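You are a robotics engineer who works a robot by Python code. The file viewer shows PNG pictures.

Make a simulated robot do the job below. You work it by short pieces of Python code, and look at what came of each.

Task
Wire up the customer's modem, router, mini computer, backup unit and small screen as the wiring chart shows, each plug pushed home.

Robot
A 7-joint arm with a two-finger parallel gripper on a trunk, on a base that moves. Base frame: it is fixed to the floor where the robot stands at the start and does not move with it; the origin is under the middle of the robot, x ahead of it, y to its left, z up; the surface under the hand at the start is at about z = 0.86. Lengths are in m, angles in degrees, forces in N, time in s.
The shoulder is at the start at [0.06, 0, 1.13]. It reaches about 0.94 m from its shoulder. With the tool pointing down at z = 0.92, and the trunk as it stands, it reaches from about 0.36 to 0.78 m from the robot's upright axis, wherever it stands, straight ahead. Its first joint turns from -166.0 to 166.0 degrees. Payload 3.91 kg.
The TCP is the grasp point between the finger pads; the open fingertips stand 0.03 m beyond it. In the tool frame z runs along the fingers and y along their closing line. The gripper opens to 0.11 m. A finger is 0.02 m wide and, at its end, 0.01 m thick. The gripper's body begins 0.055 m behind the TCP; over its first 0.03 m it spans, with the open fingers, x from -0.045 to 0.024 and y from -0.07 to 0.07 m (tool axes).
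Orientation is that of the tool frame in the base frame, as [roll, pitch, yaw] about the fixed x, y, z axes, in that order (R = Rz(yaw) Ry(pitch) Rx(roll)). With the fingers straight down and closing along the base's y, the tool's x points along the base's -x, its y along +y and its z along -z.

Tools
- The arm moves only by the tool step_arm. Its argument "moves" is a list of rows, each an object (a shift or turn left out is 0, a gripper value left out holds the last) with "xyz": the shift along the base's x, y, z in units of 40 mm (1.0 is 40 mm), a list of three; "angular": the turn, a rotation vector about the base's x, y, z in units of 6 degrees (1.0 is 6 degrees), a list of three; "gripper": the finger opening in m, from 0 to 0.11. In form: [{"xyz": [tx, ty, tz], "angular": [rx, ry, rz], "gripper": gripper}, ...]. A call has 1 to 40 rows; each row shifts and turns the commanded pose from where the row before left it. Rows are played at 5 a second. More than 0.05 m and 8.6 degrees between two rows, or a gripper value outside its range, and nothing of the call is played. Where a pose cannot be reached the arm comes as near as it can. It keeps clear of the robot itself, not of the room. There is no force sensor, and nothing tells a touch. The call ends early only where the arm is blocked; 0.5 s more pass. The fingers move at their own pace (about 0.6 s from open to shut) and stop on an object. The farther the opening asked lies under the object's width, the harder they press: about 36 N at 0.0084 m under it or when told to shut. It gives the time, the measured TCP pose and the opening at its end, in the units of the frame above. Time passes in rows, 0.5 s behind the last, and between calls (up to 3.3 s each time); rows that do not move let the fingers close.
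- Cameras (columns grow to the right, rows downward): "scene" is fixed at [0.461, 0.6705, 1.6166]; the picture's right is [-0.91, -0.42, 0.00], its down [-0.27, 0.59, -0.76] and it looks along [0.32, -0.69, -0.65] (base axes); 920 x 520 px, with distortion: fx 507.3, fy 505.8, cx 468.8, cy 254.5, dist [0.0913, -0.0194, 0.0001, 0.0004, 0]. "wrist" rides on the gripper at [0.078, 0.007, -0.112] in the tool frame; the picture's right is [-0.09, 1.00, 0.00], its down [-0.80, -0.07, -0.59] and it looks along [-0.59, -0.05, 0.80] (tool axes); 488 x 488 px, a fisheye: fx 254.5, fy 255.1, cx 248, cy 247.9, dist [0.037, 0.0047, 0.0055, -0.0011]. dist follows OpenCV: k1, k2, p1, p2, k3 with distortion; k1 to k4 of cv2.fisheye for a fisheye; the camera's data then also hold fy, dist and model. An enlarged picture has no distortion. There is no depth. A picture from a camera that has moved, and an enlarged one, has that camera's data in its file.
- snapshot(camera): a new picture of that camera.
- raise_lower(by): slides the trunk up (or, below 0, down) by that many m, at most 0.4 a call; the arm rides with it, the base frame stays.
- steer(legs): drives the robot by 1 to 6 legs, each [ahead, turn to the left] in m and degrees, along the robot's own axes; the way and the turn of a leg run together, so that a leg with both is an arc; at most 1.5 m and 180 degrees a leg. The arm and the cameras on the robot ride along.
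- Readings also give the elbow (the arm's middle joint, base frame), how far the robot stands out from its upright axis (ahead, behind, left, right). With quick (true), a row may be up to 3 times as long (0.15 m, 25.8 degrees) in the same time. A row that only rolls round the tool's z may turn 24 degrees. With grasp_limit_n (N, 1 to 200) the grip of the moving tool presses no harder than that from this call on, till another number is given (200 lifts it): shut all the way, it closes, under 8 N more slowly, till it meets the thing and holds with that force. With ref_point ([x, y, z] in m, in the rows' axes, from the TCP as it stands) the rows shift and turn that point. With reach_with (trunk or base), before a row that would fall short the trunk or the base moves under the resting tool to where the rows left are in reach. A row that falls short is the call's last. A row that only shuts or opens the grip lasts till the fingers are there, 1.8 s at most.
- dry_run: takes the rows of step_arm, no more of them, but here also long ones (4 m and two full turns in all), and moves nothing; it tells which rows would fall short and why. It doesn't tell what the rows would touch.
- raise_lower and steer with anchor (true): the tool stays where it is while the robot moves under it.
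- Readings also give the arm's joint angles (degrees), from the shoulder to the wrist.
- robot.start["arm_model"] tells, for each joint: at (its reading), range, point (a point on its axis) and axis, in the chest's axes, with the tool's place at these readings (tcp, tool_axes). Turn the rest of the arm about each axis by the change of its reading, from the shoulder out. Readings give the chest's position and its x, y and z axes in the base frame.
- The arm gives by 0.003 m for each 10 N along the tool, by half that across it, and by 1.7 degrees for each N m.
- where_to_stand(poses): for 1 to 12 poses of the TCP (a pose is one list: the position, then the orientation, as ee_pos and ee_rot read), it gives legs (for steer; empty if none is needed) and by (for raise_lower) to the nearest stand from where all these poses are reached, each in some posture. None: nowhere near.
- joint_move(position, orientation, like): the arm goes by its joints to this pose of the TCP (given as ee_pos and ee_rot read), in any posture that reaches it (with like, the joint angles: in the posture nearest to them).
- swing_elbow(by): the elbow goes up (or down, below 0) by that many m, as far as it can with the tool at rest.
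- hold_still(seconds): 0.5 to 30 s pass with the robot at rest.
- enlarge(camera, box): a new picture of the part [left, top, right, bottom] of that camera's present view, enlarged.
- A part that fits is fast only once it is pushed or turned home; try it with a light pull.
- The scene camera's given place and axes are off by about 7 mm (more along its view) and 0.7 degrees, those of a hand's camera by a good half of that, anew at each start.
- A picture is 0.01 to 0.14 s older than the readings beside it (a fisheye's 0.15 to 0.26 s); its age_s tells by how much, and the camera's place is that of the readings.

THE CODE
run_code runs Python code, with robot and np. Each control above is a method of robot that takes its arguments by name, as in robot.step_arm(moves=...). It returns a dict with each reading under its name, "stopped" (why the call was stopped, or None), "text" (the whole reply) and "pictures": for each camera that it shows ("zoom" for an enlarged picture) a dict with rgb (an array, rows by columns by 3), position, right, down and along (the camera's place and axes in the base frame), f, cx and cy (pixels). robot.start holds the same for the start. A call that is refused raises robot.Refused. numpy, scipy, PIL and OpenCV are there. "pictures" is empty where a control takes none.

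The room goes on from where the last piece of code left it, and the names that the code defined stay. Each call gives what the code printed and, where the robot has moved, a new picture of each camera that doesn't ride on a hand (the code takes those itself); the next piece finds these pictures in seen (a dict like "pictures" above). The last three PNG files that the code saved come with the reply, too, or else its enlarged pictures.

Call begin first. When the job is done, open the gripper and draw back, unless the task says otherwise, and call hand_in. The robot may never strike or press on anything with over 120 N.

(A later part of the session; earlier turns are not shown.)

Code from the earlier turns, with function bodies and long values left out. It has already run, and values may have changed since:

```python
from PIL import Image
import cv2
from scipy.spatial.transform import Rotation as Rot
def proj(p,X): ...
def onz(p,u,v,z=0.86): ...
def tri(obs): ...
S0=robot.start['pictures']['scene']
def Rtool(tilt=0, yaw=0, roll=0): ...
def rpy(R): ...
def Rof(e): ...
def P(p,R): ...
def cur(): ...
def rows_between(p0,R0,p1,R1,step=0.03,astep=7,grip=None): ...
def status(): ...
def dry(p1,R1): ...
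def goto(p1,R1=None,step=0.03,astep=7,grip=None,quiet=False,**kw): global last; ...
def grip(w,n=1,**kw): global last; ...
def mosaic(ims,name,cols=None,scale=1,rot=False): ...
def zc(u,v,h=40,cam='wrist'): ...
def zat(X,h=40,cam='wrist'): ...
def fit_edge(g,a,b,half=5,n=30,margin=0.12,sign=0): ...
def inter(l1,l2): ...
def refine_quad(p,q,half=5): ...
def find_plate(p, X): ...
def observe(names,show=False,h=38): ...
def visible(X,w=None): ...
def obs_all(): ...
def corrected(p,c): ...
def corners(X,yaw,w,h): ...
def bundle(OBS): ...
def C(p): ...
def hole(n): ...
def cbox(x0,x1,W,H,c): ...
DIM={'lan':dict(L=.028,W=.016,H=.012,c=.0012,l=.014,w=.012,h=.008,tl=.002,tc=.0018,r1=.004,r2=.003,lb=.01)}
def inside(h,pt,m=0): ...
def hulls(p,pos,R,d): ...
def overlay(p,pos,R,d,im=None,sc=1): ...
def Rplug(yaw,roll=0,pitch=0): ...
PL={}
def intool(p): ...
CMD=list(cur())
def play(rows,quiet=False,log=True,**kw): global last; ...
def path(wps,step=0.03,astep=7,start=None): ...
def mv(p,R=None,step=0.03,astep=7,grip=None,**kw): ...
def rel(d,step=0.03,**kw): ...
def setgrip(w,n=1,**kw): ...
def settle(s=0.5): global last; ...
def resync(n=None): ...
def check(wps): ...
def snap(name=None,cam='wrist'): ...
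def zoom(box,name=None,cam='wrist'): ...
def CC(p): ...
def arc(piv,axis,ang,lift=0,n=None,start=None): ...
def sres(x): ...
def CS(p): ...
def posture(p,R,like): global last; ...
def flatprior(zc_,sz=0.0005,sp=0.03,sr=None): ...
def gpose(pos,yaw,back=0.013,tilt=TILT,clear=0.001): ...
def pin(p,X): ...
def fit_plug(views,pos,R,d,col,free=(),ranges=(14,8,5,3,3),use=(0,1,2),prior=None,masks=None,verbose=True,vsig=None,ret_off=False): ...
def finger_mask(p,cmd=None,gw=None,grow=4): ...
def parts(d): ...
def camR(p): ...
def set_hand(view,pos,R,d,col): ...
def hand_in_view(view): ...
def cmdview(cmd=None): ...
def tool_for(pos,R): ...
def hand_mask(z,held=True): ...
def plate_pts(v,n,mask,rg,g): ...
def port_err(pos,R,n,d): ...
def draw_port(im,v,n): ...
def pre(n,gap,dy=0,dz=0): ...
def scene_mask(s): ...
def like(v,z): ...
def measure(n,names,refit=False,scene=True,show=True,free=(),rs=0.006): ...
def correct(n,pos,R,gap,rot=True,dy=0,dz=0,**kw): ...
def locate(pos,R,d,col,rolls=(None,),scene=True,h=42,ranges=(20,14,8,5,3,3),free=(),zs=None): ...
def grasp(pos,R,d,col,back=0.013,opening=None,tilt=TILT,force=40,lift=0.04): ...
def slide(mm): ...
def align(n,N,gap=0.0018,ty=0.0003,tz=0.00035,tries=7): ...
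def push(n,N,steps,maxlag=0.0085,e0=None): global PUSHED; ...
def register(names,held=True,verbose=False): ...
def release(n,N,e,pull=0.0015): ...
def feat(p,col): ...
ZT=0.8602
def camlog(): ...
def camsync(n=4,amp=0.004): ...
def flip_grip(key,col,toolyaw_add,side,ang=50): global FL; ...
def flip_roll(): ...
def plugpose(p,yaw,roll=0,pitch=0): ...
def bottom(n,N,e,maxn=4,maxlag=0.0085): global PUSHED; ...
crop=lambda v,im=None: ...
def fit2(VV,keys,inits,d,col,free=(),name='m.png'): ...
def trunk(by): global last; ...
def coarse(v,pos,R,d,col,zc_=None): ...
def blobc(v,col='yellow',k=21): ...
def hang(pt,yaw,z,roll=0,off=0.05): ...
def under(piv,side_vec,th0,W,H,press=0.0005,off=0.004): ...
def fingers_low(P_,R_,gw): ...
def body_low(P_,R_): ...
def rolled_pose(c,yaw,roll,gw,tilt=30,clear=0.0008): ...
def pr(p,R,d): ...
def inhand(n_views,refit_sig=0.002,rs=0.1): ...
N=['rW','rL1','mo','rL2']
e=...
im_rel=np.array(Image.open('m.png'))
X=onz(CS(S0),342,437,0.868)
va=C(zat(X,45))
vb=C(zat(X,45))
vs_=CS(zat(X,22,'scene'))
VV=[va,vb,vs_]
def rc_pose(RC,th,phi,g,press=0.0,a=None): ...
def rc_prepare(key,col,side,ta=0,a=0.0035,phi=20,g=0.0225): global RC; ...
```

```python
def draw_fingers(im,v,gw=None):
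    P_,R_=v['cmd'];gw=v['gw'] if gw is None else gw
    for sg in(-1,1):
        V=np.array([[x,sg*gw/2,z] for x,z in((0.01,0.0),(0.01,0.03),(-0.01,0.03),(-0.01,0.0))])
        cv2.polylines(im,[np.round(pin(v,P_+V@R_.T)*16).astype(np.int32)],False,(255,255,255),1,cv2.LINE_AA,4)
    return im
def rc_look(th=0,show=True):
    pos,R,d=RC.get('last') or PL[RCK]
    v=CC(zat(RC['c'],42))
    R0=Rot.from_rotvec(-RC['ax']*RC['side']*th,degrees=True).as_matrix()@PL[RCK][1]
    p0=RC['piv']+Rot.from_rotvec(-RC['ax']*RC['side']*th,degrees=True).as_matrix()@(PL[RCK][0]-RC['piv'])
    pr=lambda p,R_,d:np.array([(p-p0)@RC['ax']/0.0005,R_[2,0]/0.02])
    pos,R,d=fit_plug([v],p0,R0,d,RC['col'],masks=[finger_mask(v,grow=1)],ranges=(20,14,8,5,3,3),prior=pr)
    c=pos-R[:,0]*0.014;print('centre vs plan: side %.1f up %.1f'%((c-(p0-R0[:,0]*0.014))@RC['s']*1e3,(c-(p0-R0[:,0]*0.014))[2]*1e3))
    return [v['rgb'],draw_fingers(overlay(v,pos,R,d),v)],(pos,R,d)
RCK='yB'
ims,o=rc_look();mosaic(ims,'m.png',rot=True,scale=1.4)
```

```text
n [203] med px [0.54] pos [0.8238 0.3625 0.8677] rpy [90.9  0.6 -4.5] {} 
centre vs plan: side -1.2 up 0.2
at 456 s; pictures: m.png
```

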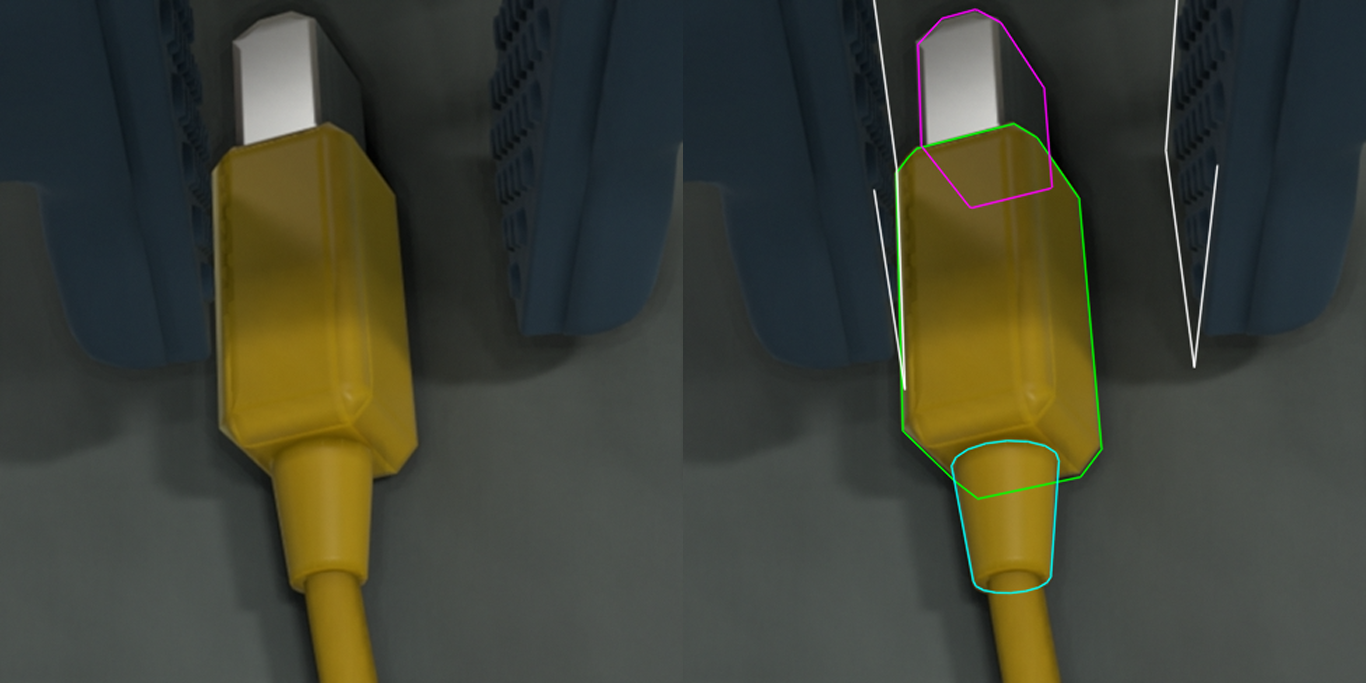

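```python
def rc_shift(side_mm,up_mm=0):
    dv=RC['s']*side_mm*1e-3+np.array([0,0,up_mm*1e-3]);RC['piv']=RC['piv']+dv;RC['c']=RC['c']+dv;PL[RCK]=(PL[RCK][0]+dv,)+PL[RCK][1:]
rc_shift(-1.2);RC['a']=0.004
def rc_roll(ths,press=0.0012,t0=0):
    ims=[]
    for th in ths:
        w=[rc_pose(RC,t,RC['phi'],RC['g'],press) for t in np.linspace(t0,th,1+int(np.ceil((th-t0)/5)))];t0=th
        play(path(w,0.002),log=False,quiet=True);settle()
        im,o=rc_look(th);ims.append(im[1])
    return ims,o
mv(*rc_pose(RC,0,20,RC['g'],-0.003),quiet=True)
ims,o=rc_roll([0,15,30,42]);mosaic(ims,'m.png',2,rot=True)
```

```text
n [180] med px [0.4] pos [0.8237 0.3633 0.8664] rpy [91.1  0.5 -4.6] {} 
centre vs plan: side 0.9 up -1.2
n [197] med px [0.3] pos [0.8238 0.3648 0.8689] rpy [76.3  0.7 -4.3] {} 
centre vs plan: side 0.1 up -0.0
n [89] med px [1.23] pos [0.8233 0.3677 0.8723] rpy [55.6 -0.2 -1.4] {} 
centre vs plan: side -0.2 up 2.3
n [66] med px [0.33] pos [0.8233 0.368  0.8768] rpy [58.8 -0.2 -3.7] {} 
centre vs plan: side -1.4 up 6.7
at 462 s; pictures: scene, m.png
```

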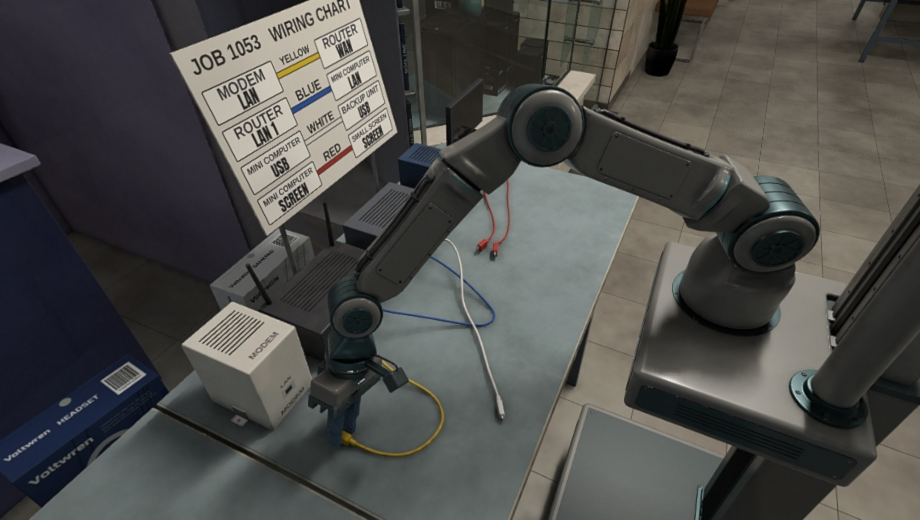

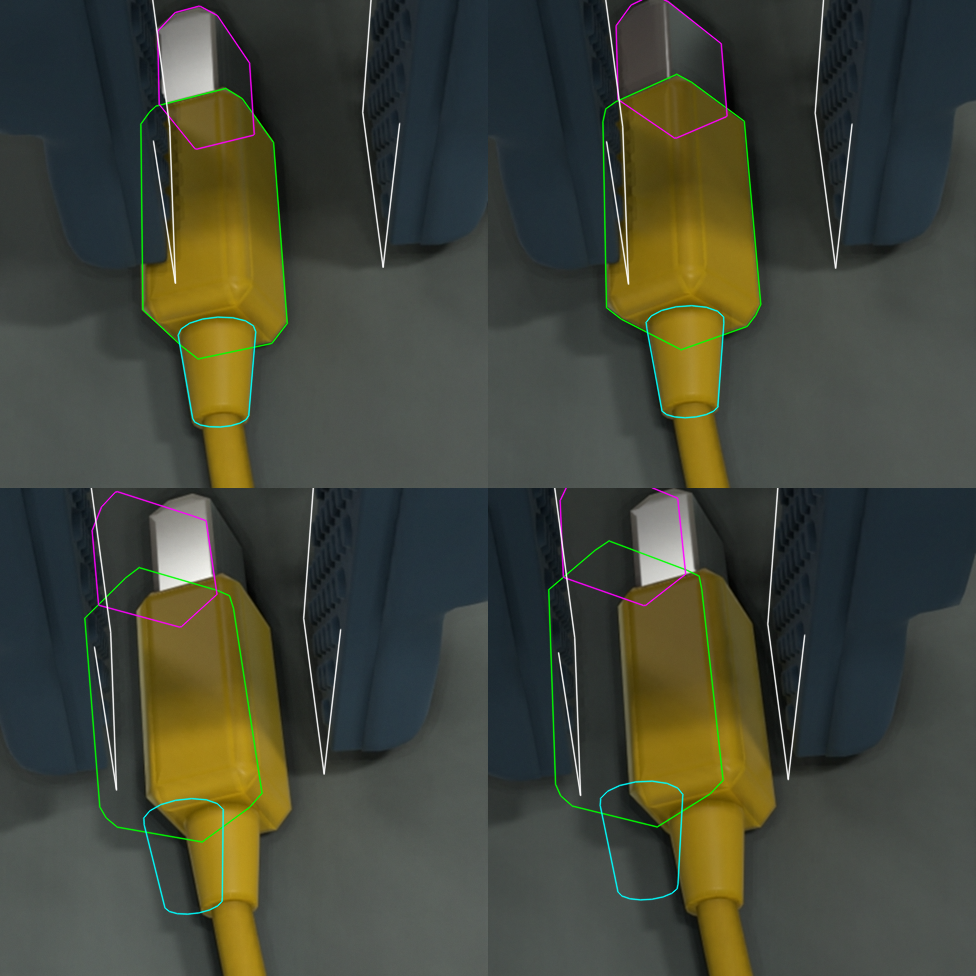

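```python
rel([0,0,0.02],step=0.005,log=False)
rc_prepare('yB','yellow',+1,a=0.0045)
ims,o=rc_look();dv=(o[0]-PL[RCK][0]);rc_shift(dv@RC['s']*1e3*0.7)
mv(*rc_pose(RC,0,20,RC['g'],-0.003),quiet=True)
ims,o=rc_roll([0,15,28,38],press=0.003);mosaic(ims,'m.png',2,rot=True)
```

```text
cmd [0.8086 0.3563 0.9172] meas-cmd [-0.2  0.2 -0.4] [-0.1 -0.5  0. ] w 0.0226 q [-22  57  24  80  -9  33  44] el z 1.3181 
cmd [0.8091 0.3636 0.94  ] meas-cmd [-0.8  0.4  2. ] [ 0.1 -0.5  0.1] w 0.0346 q [-34  60  14  64 -14  58  53] el z 1.3005 
camsync mm [-0.86 -0.52  0.67] sd [0.2  0.42 0.8 ] deg [ 0.21 -0.42  0.25]
n [194] med px [0.66] pos [0.823  0.364  0.8677] rpy [90.2  0.1 -3.5] {} 
every row is in reach
cmd [0.8079 0.346  0.9025] meas-cmd [2.1 0.6 1.1] [-0.3  0.2  0. ] w 0.0229 q [-20  59  25  80  -9  32  42] el z 1.3126 
finger clearance at 45 0.001672927575053551
n [200] med px [0.5] pos [0.8234 0.3634 0.8671] rpy [93.4  0.  -3.8] {} 
centre vs plan: side -0.4 up -0.6
n [171] med px [0.35] pos [0.8232 0.3639 0.865 ] rpy [90.8 -0.3 -3.8] {} 
centre vs plan: side 0.4 up -2.8
n [189] med px [0.36] pos [0.8232 0.3659 0.8667] rpy [72.8 -0.4 -3.7] {} 
centre vs plan: side 0.1 up -2.6
n [219] med px [0.44] pos [0.823  0.3668 0.8682] rpy [65.1 -0.2 -3.7] {} 
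centre vs plan: side -1.1 up -1.8
n [116] med px [1.32] pos [0.8226 0.3688 0.8717] rpy [64.7 -1.3  2.9] {} 
centre vs plan: side -2.4 up 1.3
at 479 s; pictures: scene, m.png
```

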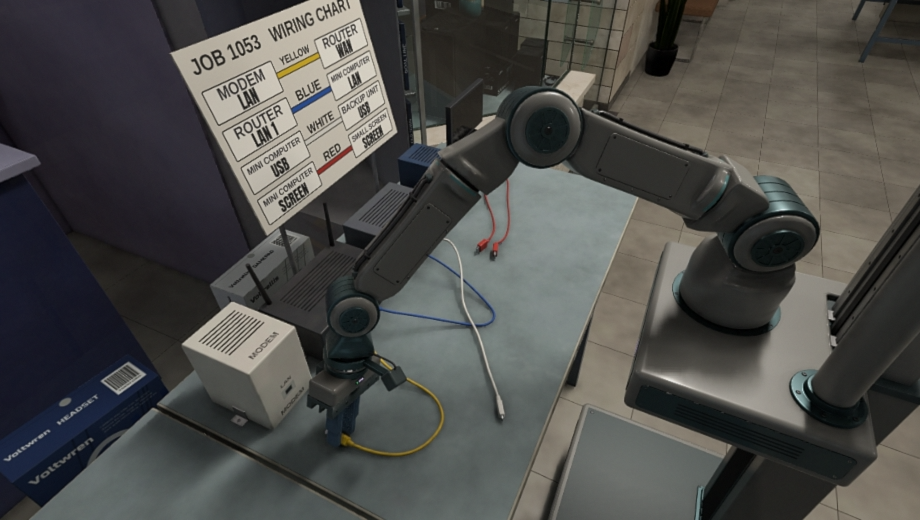

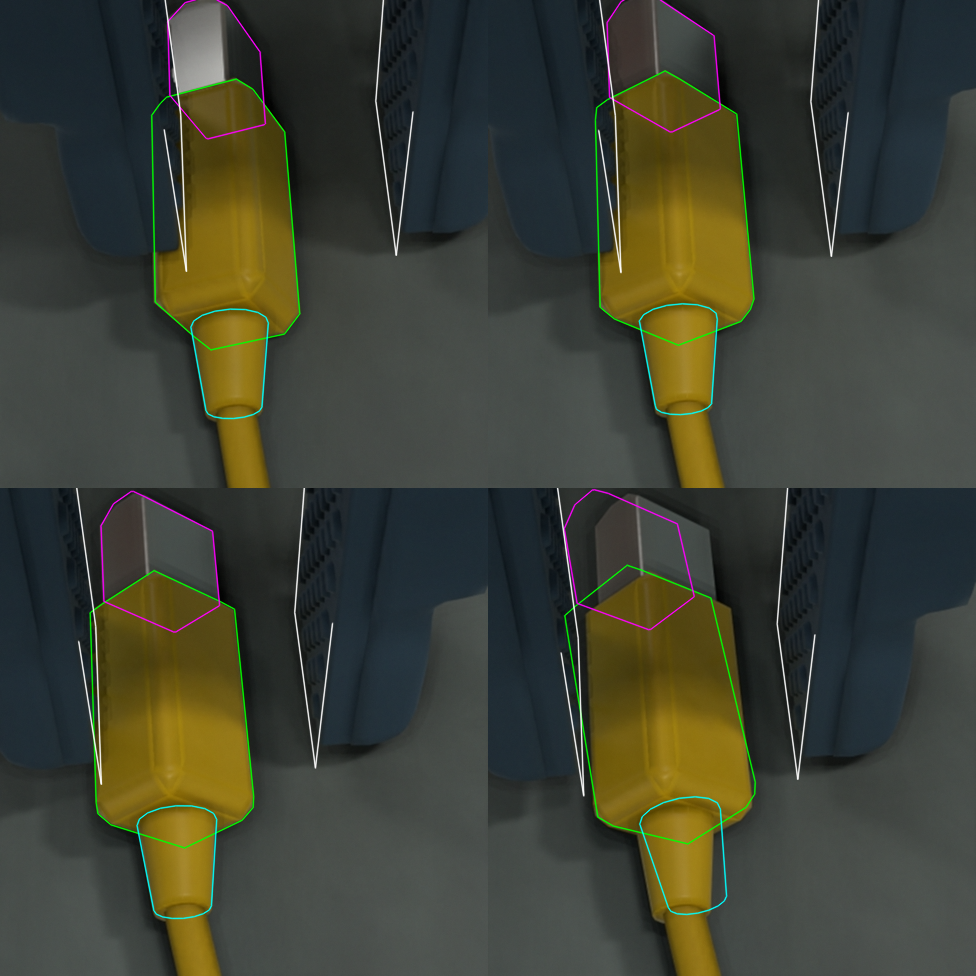

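```python
def rc_fit(o,ranges=(20,14,8,5,3,3),dside=0,dup=0,droll=0):
    v=CC(zat(RC['c'],42));p0=o[0]+RC['s']*dside+[0,0,dup];R0=Rot.from_rotvec(RC['ax']*droll,degrees=True).as_matrix()@o[1]
    pr=lambda p,R_,d:np.array([(p-p0)@RC['ax']/0.0005,R_[2,0]/0.03,R_[:,0]@RC['s']/0.01])
    o=fit_plug([v],p0,R0,o[2],RC['col'],masks=[finger_mask(v,grow=1)],ranges=ranges,prior=pr)
    return draw_fingers(overlay(v,*o),v),o
o=(np.array([0.823,0.3668,0.8685]),Rplug(-3.7,63),DIM['lan'])
im1,o=rc_fit(o)
print('finger low',fingers_low(*CMD,RC['g']))
setgrip(0,grasp_limit_n=8,log=False);settle()
im2,o=rc_fit(o)
mosaic([im1,im2],'m.png',rot=True,scale=1.3)
```

```text
n [266] med px [0.39] pos [0.8229 0.367  0.8691] rpy [62.6  0.  -3.6] {} 
finger low 0.0004749832849821889
cmd [0.8085 0.3559 0.8961] meas-cmd [1.8 0.7 4.5] [-0.  -0.1 -0.2] w 0.0138 q [-21  60  24  79  -9  32  43] el z 1.303 
n [36] med px [0.91] pos [0.8229 0.3655 0.8695] rpy [77.5  0.3 -3.5] {}
at 485 s; pictures: scene, m.png
```

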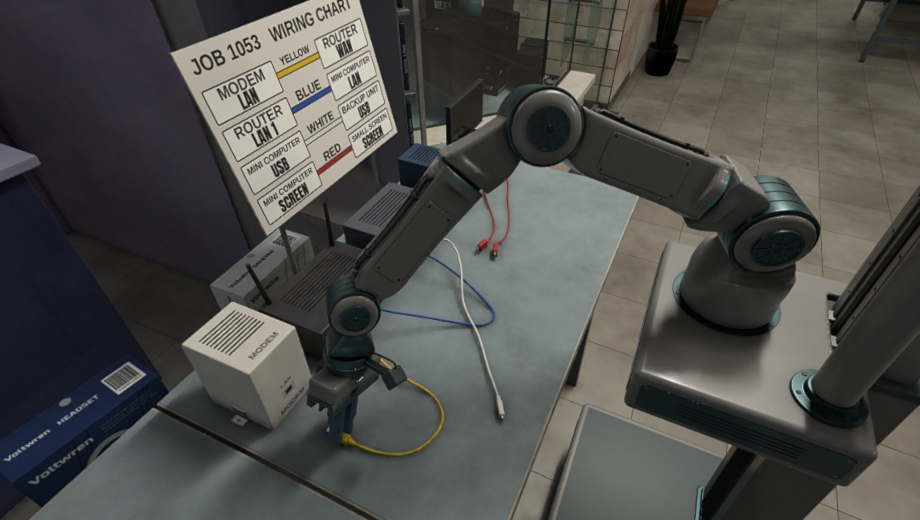

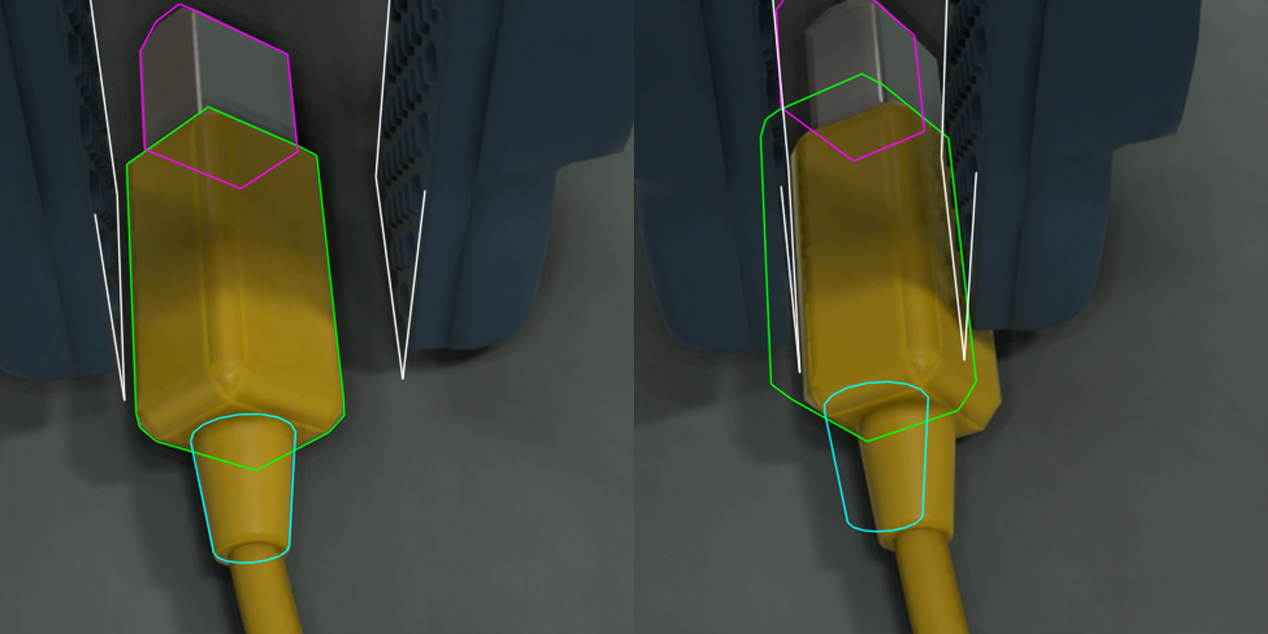

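```python
rel([0,0,0.003],step=0.003,log=False,quiet=True);setgrip(0.024,log=False,quiet=True)
rel([0,0,0.02],step=0.005,log=False)
rc_prepare('yB','yellow',+1,a=0.007,g=0.0205)
ims,o=rc_look();dv=(o[0]-PL[RCK][0]);rc_shift(dv@RC['s']*1e3*0.7)
mv(*rc_pose(RC,0,20,RC['g'],-0.003),quiet=True)
w=[rc_pose(RC,0,20,RC['g'],0.0022)]+[rc_pose(RC,t,20,RC['g'],0.0022) for t in(11,22,33,44,55)]
play(path(w,0.004),log=False)
im,o=rc_look(55);mosaic(im,'m.png',2,rot=True,scale=1.3)
```

```text
cmd [0.8085 0.3559 0.9191] meas-cmd [1.7 0.5 0.3] [ 0.   0.1 -0.2] w 0.0243 q [-21  58  25  79  -8  34  43] el z 1.3154 
cmd [0.809  0.3645 0.94  ] meas-cmd [1.4 1.5 0.2] [-0.1  0.1 -0.2] w 0.0354 q [-34  60  14  62 -14  59  52] el z 1.2983 
camsync mm [0.41 0.28 0.3 ] sd [0.57 0.32 0.32] deg [-0.13  0.12 -0.22]
n [199] med px [0.55] pos [0.8238 0.3642 0.8677] rpy [89.4  0.2 -3.1] {} 
every row is in reach
cmd [0.8087 0.3446 0.9029] meas-cmd [ 1.6 -0.7 -0.1] [-0.3 -0.1  0.3] w 0.0205 q [-20  58  24  80  -8  32  40] el z 1.3091 
finger clearance at 45 0.004124734814671127
n [171] med px [0.3] pos [0.8241 0.3646 0.8673] rpy [91.6  0.1 -3.6] {} 
centre vs plan: side 0.5 up -0.5
cmd [0.8095 0.3601 0.897 ] meas-cmd [ 1.8  0.2 -0.4] [-0.3 -0.1  0.3] w 0.0205 q [-22  60  23  78  -8  33  41] el z 1.3012 
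n [75] med px [0.38] pos [0.8243 0.3741 0.8722] rpy [31.6  0.1 -1.1] {} 
centre vs plan: side 0.1 up 2.3
at 500 s; pictures: scene, m.png
```

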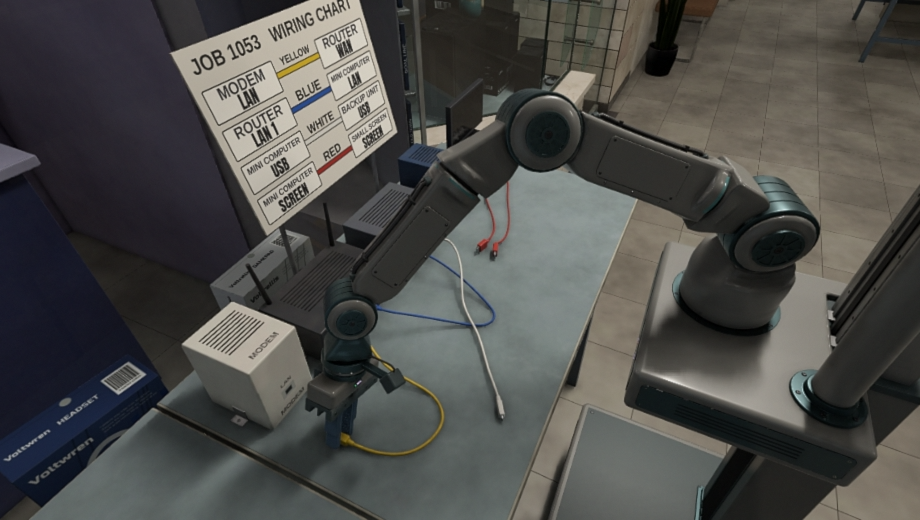

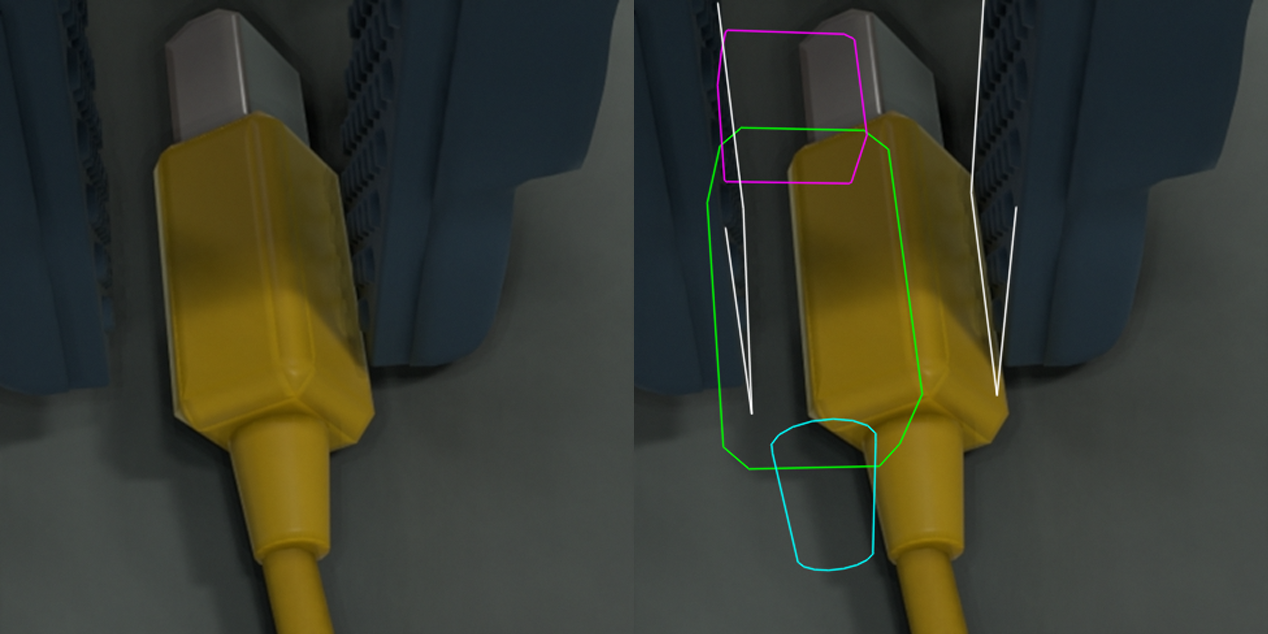

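```python
setgrip(0.026,log=False,quiet=True);rel([0,0,0.03],step=0.008,log=False)
mv([0.76,0.425,0.94],Rtool(20,0),grip=0.07);settle()
w_=snap();a=zat([0.76,0.44,0.86],45)
s=zat([0.76,0.44,0.86],25,'scene')
mosaic([w_['rgb'][::-1,::-1],a['rgb'][::-1,::-1],crop(s)],'m.png')
va=C(a);g=a['rgb'].mean(2)
for row in(100,244,400):
    xs=np.arange(488);P_=np.array([onz(va,x,row,0.86) for x in xs[::4]]);print(row,[(round(p[1]*1e3,1),int(g[row,x])) for p,x in zip(P_,xs[::4]) if 0.422<p[1]<0.46][::2])
```

```text
cmd [0.8095 0.3601 0.927 ] meas-cmd [ 1.7  0.1 -0.4] [-0.4 -0.1  0.3] w 0.0264 q [-21  58  25  78  -9  35  43] el z 1.316 
cmd [0.76  0.425 0.94 ] meas-cmd [1.7 1.9 0.2] [-0.2  0.2 -0.1] w 0.0703 q [-53  55  -1  75 -24  41  70] el z 1.3269 
100 [(np.float64(422.2), 119), (np.float64(423.3), 119), (np.float64(424.3), 120), (np.float64(425.4), 120), (np.float64(426.5), 117), (np.float64(427.5), 117), (np.float64(428.6), 118), (np.float64(429.7), 118), (np.float64(430.8), 118), (np.float64(431.8), 118), (np.float64(432.9), 118), (np.float64(434.0), 119), (np.float64(435.0), 119), (np.float64(436.1), 119), (np.float64(437.2), 119), (np.float64(438.3), 119), (np.float64(439.3), 33), (np.float64(440.4), 119), (np.float64(441.5), 119), (np.float64(442.5), 50), (np.float64(443.6), 13), (np.float64(444.7), 15), (np.float64(445.8), 47), (np.float64(446.8), 66), (np.float64(447.9), 89), (np.float64(449.0), 132), (np.float64(450.1), 131), (np.float64(451.2), 115), (np.float64(452.2), 86), (np.float64(453.3), 113), (np.float64(454.4), 113), (np.float64(455.5), 114), (np.float64(456.5), 112), (np.float64(457.6), 112), (np.float64(458.7), 111), (np.float64(459.8), 110)]
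244 [(np.float64(422.2), 117), (np.float64(423.4), 119), (np.float64(424.6), 117), (np.float64(425.8), 117), (np.float64(427.0), 118), (np.float64(428.2), 117), (np.float64(429.4), 118), (np.float64(430.6), 115), (np.float64(431.7), 116), (np.float64(432.9), 114), (np.float64(434.1), 113), (np.float64(435.3), 113), (np.float64(436.5), 113), (np.float64(437.7), 112), (np.float64(438.9), 39), (np.float64(440.1), 117), (np.float64(441.3), 88), (np.float64(442.5), 28), (np.float64(443.7), 22), (np.float64(444.9), 50), (np.float64(446.1), 62), (np.float64(447.3), 83), (np.float64(448.5), 113), (np.float64(449.7), 114), (np.float64(450.9), 100), (np.float64(452.1), 106), (np.float64(453.3), 104), (np.float64(454.5), 102), (np.float64(455.7), 101), (np.float64(456.9), 99), (np.float64(458.1), 99), (np.float64(459.3), 97)]
400 [(np.float64(422.0), 75), (np.float64(423.4), 71), (np.float64(424.7), 67), (np.float64(426.1), 63), (np.float64(427.4), 61), (np.float64(428.8), 56), (np.float64(430.2), 51), (np.float64(431.5), 50), (np.float64(432.9), 49), (np.float64(434.2), 49), (np.float64(435.6), 48), (np.float64(437.0), 50), (np.float64(438.3), 39), (np.float64(439.7), 52), (np.float64(441.0), 38), (np.float64(442.4), 14), (np.float64(443.8), 12), (np.float64(445.1), 53), (np.float64(446.5), 50), (np.float64(447.9), 51), (np.float64(449.2), 52), (np.float64(450.6), 37), (np.float64(452.0), 49), (np.float64(453.3), 49), (np.float64(454.7), 50), (np.float64(456.1), 49), (np.float64(457.5), 50), (np.float64(458.8), 49)]
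at 503 s; pictures: scene, m.png
```

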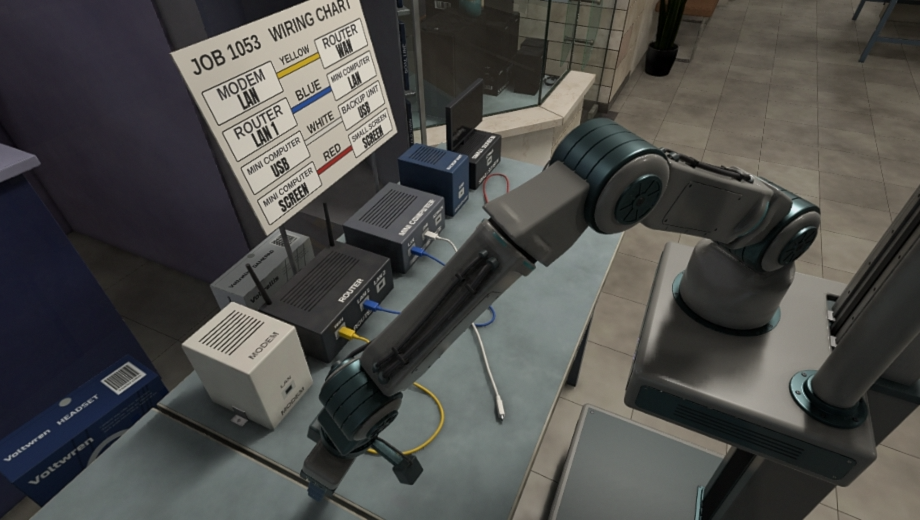

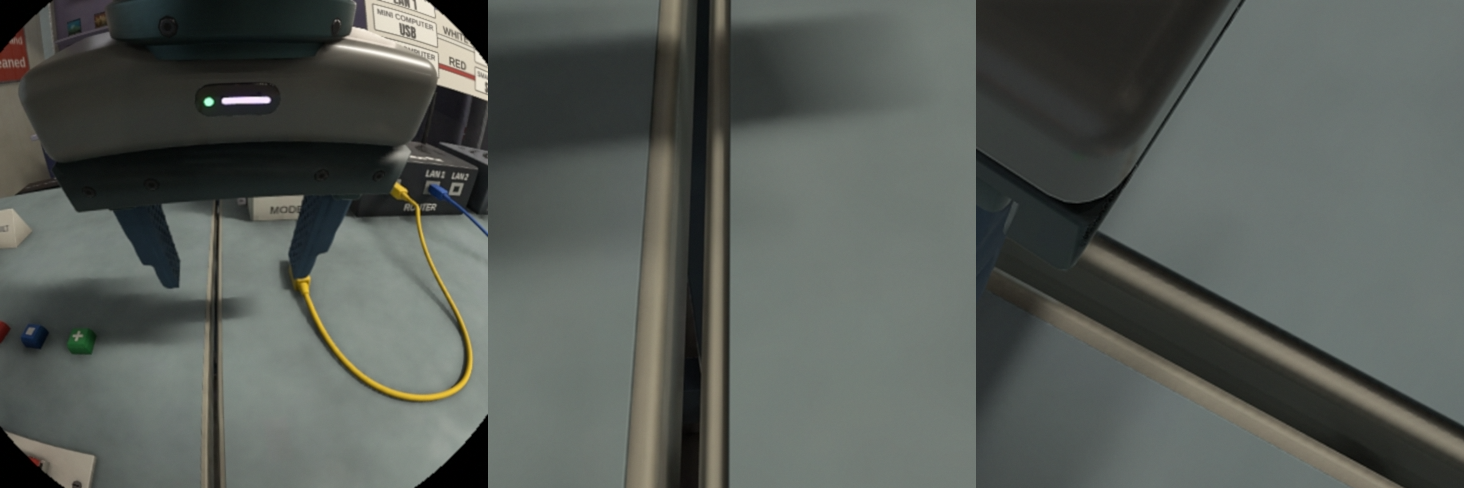

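```python
def tp_pose(RC,th,h,press=0.0,extra=0.0):
    d=RC['d'];t=np.radians(th);s=RC['s']
    cp=RC['piv']+s*(-d['H']*np.cos(t)+h*np.sin(t)+extra)+np.array([0,0,h*np.cos(t)+d['H']*np.sin(t)-press])
    Rt=Rtool(0,RC['yaw']+RC['ta'])
    return cp-s*0.010+[0,0,0.03],Rt
def tp_prepare(key,col,side,ta=0,sync=True):
    global RC,RCK
    RCK=key;pos,R,d=PL[key];yaw=rpy(R)[2];c=pos-R[:,0]*0.014
    mv([c[0],c[1],0.935],Rtool(0,yaw+ta),grip=0.04);settle()
    if sync: camsync()
    v=CC(zat(c,42));pos=coarse(v,pos,R,d,col)
    pos,R,d=fit_plug([v],pos,R,d,col,prior=flatprior(ZT+d['W']/2,0.0002,0.01),masks=[finger_mask(v,grow=3)],ranges=(20,14,8,5,3,3))
    PL[key]=(pos,R,d);yaw=rpy(R)[2];ax=Rplug(yaw)[:,0];s=Rplug(yaw)[:,1]*side;c=pos-ax*0.014
    RC=dict(d=d,s=s,ax=ax,side=side,yaw=yaw,ta=ta,c=c,piv=np.array([c[0],c[1],ZT])+s*d['H']/2,col=col)
    return overlay(v,pos,R,d)
im0=tp_prepare('yB','yellow',+1)
h=0.012
p,Rt=tp_pose(RC,0,h,0,-0.003)
mv(p+[0,0,0.02],Rt,grip=0.0,quiet=True);setgrip(0,quiet=True);mv(p,step=0.006);settle()
ims=[im0,zat(RC['c'],42)]
t0=0
for th in(20,44):
    play(path([tp_pose(RC,t,h) for t in np.linspace(t0,th,5)],0.002),log=False);settle();t0=th;ims.append(zat(RC['c'],42))
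mosaic(ims,'m.png',2,rot=True)
```

```text
cmd [0.8098 0.3653 0.935 ] meas-cmd [ 0.5  0.8 -0.7] [0.1 0.3 0.2] w 0.0554 q [-35  61  12  62 -12  58  50] el z 1.2919 
camsync mm [-0.18 -0.18  0.04] sd [0.28 0.37 0.77] deg [-0.02  0.3   0.2 ]
n [194] med px [0.57] pos [0.825  0.3661 0.8677] rpy [89.6  0.2 -2. ] {} 
cmd [0.8104 0.3471 0.9022] meas-cmd [1.2 0.2 0. ] [-0.3 -0.2 -0.1] w 0.0 q [-34  62  11  66 -12  54  49] el z 1.2856 
cmd [0.8106 0.355  0.9059] meas-cmd [ 1.3 -0.1  0.4] [-0.3 -0.2 -0.1] w 0.0 q [-35  62  11  64 -12  55  49] el z 1.2844 
cmd [0.8109 0.3621 0.9079] meas-cmd [ 1.7  0.8 -1.3] [-0.3 -0.2 -0.1] w 0.0 q [-36  63  11  62 -12  56  50] el z 1.2792
at 518 s; pictures: scene, m.png
```

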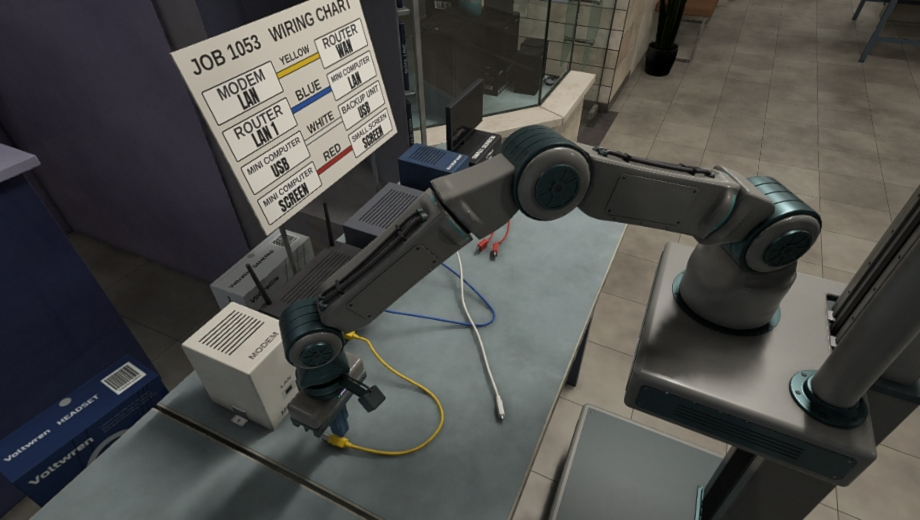

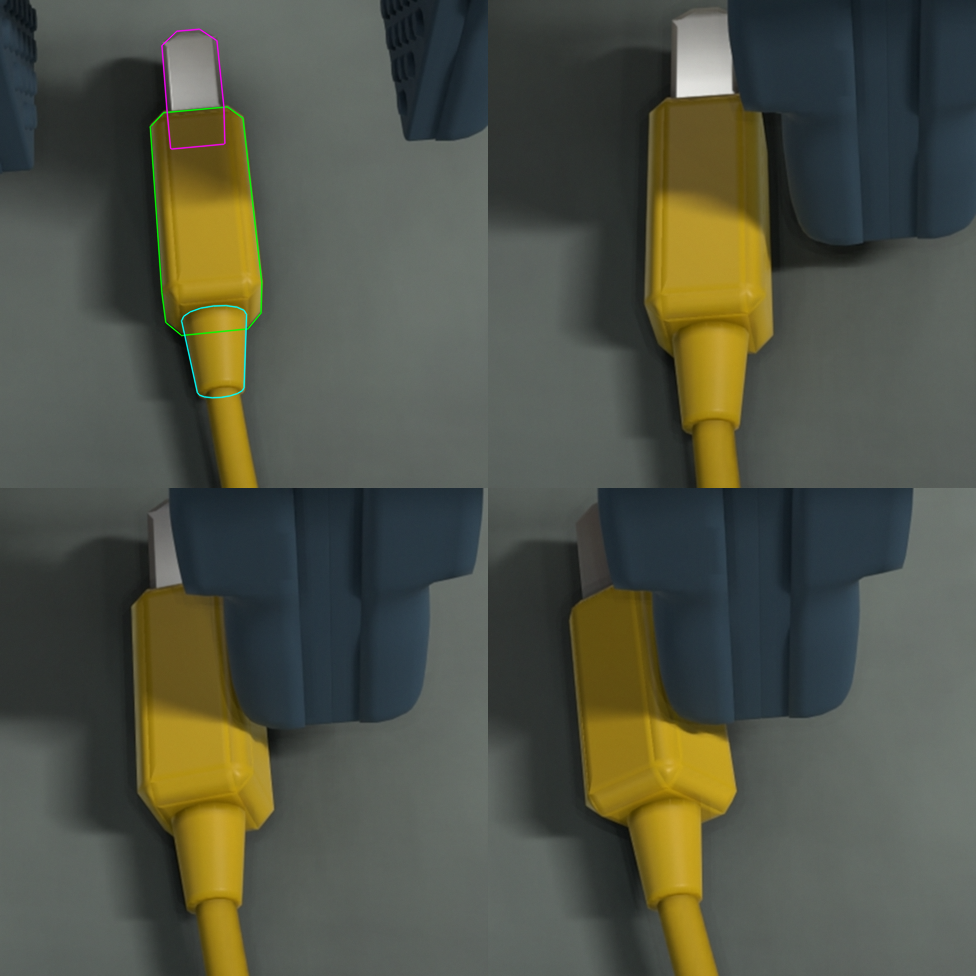

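```python
def tp2(RC,th,dx=0.0034,dz=-0.0018):
    d=RC['d'];t=np.radians(th);s=RC['s']
    k=np.clip((th-60)/30,0,1)
    cp=RC['piv']+s*(-d['H']*np.cos(t)+d['W']*np.sin(t)+dx+0.001*k)+np.array([0,0,d['W']*np.cos(t)+d['H']*np.sin(t)+dz*(1-k)-0.0003*k])
    return cp-s*0.010+[0,0,0.03],Rtool(0,RC['yaw']+RC['ta'])
ims=[]
for ths in((36,44,52),(60,68),(76,83,90)):
    play(path([tp2(RC,t) for t in ths],0.002),log=False);settle();ims.append(zat(RC['c']+RC['s']*0.008,42))
mosaic(ims,'m.png',3,rot=True)
```

```text
cmd [0.8112 0.3703 0.9079] meas-cmd [2.2 1.6 0.2] [-0.3 -0.2 -0.1] w 0.0 q [-36  64  11  60 -12  57  50] el z 1.2723 
cmd [0.8114 0.3758 0.9065] meas-cmd [1.6 0.9 0.5] [-0.3 -0.1 -0.1] w 0.0 q [-37  65  11  59 -12  58  50] el z 1.2701 
cmd [0.8116 0.3825 0.9029] meas-cmd [0.8 2.4 0. ] [-0.3 -0.2 -0.1] w 0.0 q [-37  66  11  57 -12  58  50] el z 1.2629
at 524 s; pictures: scene, m.png
```

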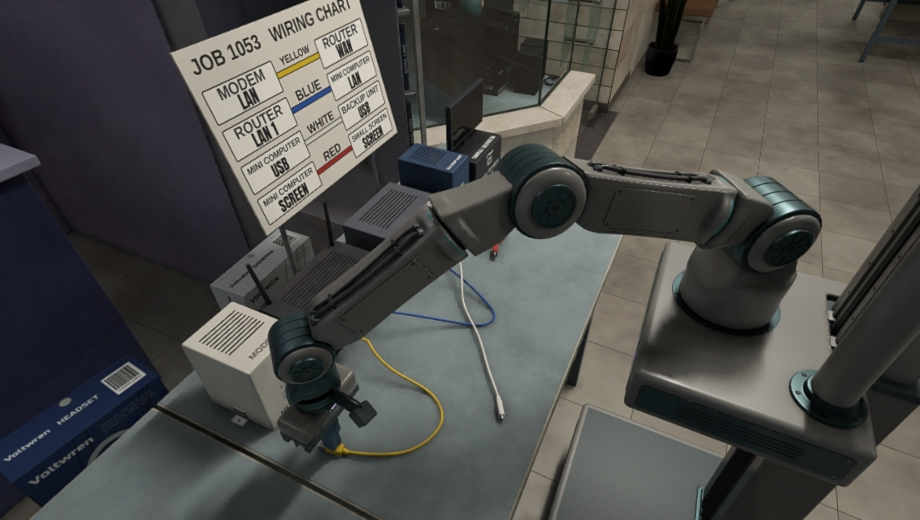

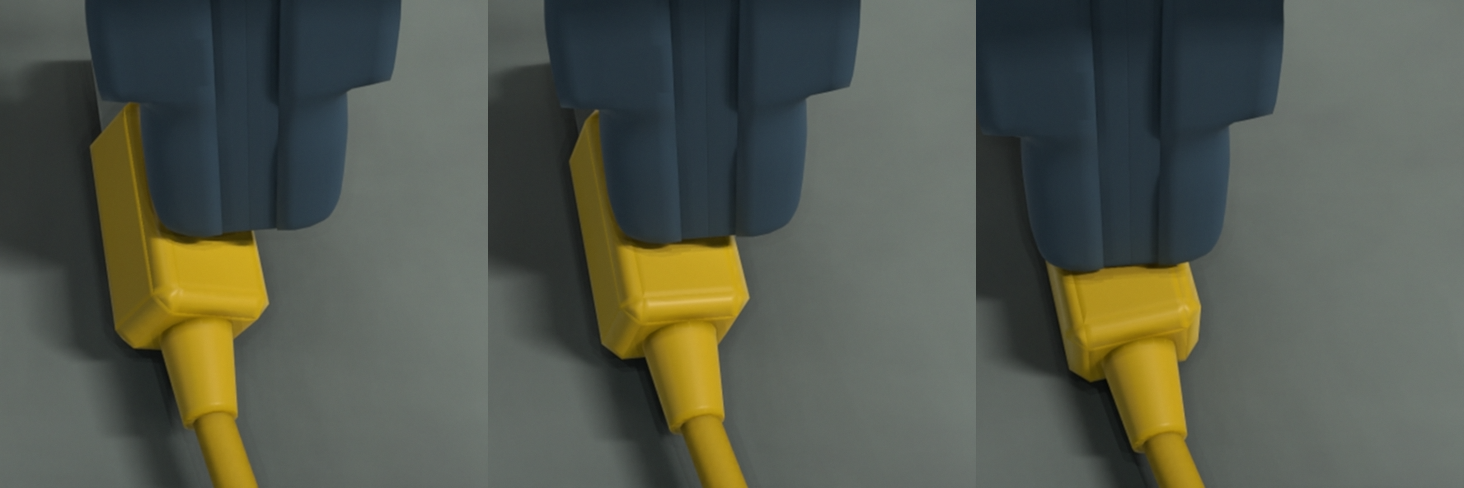

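```python
RC['c2']=RC['piv']+RC['s']*0.0075+[0,0,0.0065]
def flat_fit(p0=None,R0=None):
    d=RC['d'];v=CC(zat(RC['c2'],42))
    if p0 is None: p0=RC['piv']+RC['s']*d['W']/2+[0,0,d['H']/2]+RC['ax']*0.014;R0=Rplug(RC['yaw'])
    pr=lambda p,R_,d:np.array([(p-p0)@RC['ax']/0.0007,R_[2,0]/0.03,R_[:,0]@RC['s']/0.08])
    o=fit_plug([v],p0,R0,d,RC['col'],masks=[finger_mask(v,grow=3)],ranges=(20,14,8,5,3,3),prior=pr)
    return draw_fingers(overlay(v,*o),v),o
im1,o=flat_fit()
rel([0,0,0.003],step=0.0015,log=False);settle()
im2,o2=flat_fit()
mosaic([im1,im2],'m.png',rot=True,scale=1.3)
```

```text
n [81] med px [0.54] pos [0.8247 0.3862 0.8649] rpy [-4.5  0.3  6.8] {} 
cmd [0.8116 0.3825 0.9059] meas-cmd [1.9 0.6 0.7] [-0.3 -0.2 -0.1] w 0.0 q [-37  66  11  57 -12  58  50] el z 1.262 
n [87] med px [0.34] pos [0.8249 0.3845 0.864 ] rpy [18.   0.3  6.9] {}
at 526 s; pictures: scene, m.png
```

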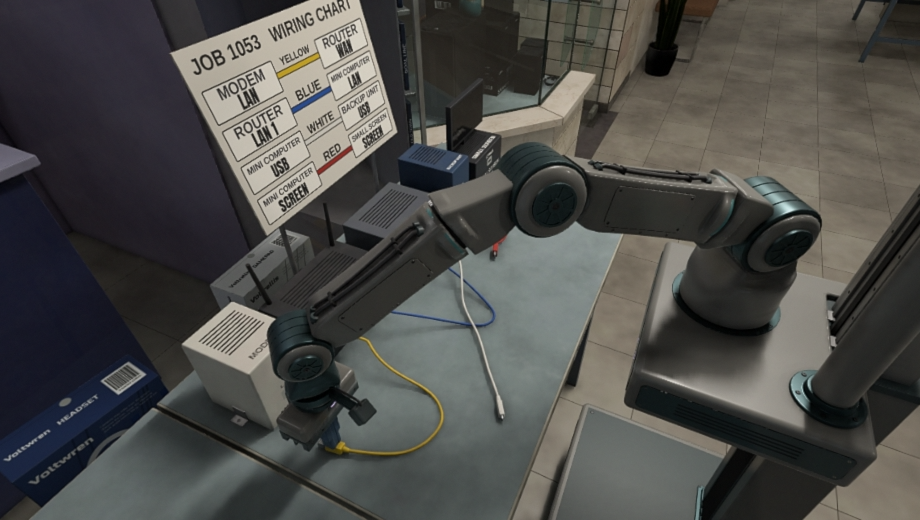

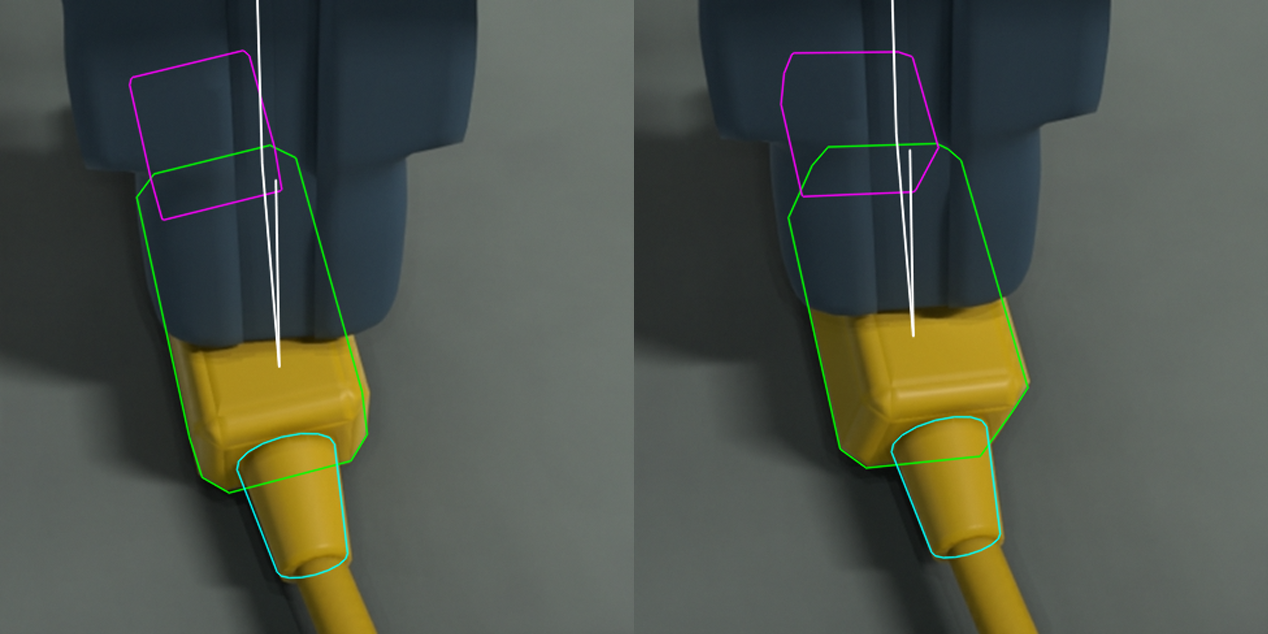

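```python
def cap_pose(xL,zL,phi,g):
    Rt=Rot.from_rotvec(RC['ax']*RC['side']*phi,degrees=True).as_matrix()@Rtool(0,RC['yaw']+RC['ta'])
    u=Rt[:,1]*np.sign(Rt[:,1]@RC['s'])
    cp=RC['piv']+RC['s']*xL+[0,0,zL]
    return cp-u*g/2-Rt[:,2]*0.03,Rt,g
def cap_reset(o):
    pos,R,d=o;yaw=rpy(R)[2];RC['yaw']=yaw;RC['ax']=Rplug(yaw)[:,0];RC['s']=Rplug(yaw)[:,1]*RC['side']
    c=pos-R[:,0]*0.014;V=np.array([c+R[:,1]*a*d['W']/2+R[:,2]*b*d['H']/2 for a in(-1,1) for b in(-1,1)])
    low=V[np.argsort(V[:,2])[:2]];p=low[np.argmin(low@RC['s'])]
    RC['piv']=np.array([p[0],p[1],ZT]);RC['c2']=c
def cap_open(xL,zL,G,phi=20):
    x0=(CMD[0]-RC['piv'])@RC['s'];g0=min(G,max(0.0,2*(xL-x0)))
    print('x0',x0,'g0',g0)
    play(path([cap_pose(x0,zL,0,0.0)],0.0015),log=False,quiet=True)
    gs=np.linspace(0,G,int(np.ceil(G/0.0036))+1)[1:]
    for g in gs:
        x=min(xL,x0+g/2) if x0<xL else xL
        play(path([cap_pose(x,zL,0,g)],0.002),log=False,quiet=True)
    settle();im1,o=flat_fit()
    play(path([cap_pose(xL,zL,p_,G) for p_ in np.linspace(0,phi,6)[1:]],0.003),log=False);settle();im2,o=flat_fit()
    return [im1,im2],o
cap_reset(o)
ims,o=cap_open(0.0105,0.0135,0.018)
mosaic(ims,'m.png',rot=True,scale=1.3)
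```

```text
x0 0.005897855012081762 g0 0.009204289975836477
n [26] med px [0.47] pos [0.8246 0.3869 0.8642] rpy [14.4  0.2  5.2] {} 
cmd [0.8127 0.3684 0.8988] meas-cmd [0.2 0.1 0.4] [-0.3 -0.3 -0.2] w 0.0174 q [-22  62  24  73  -6  38  30] el z 1.2877 
n [74] med px [1.21] pos [0.8251 0.3832 0.8696] rpy [12.7  0.3  4.4] {}
at 533 s; pictures: scene, m.png
```

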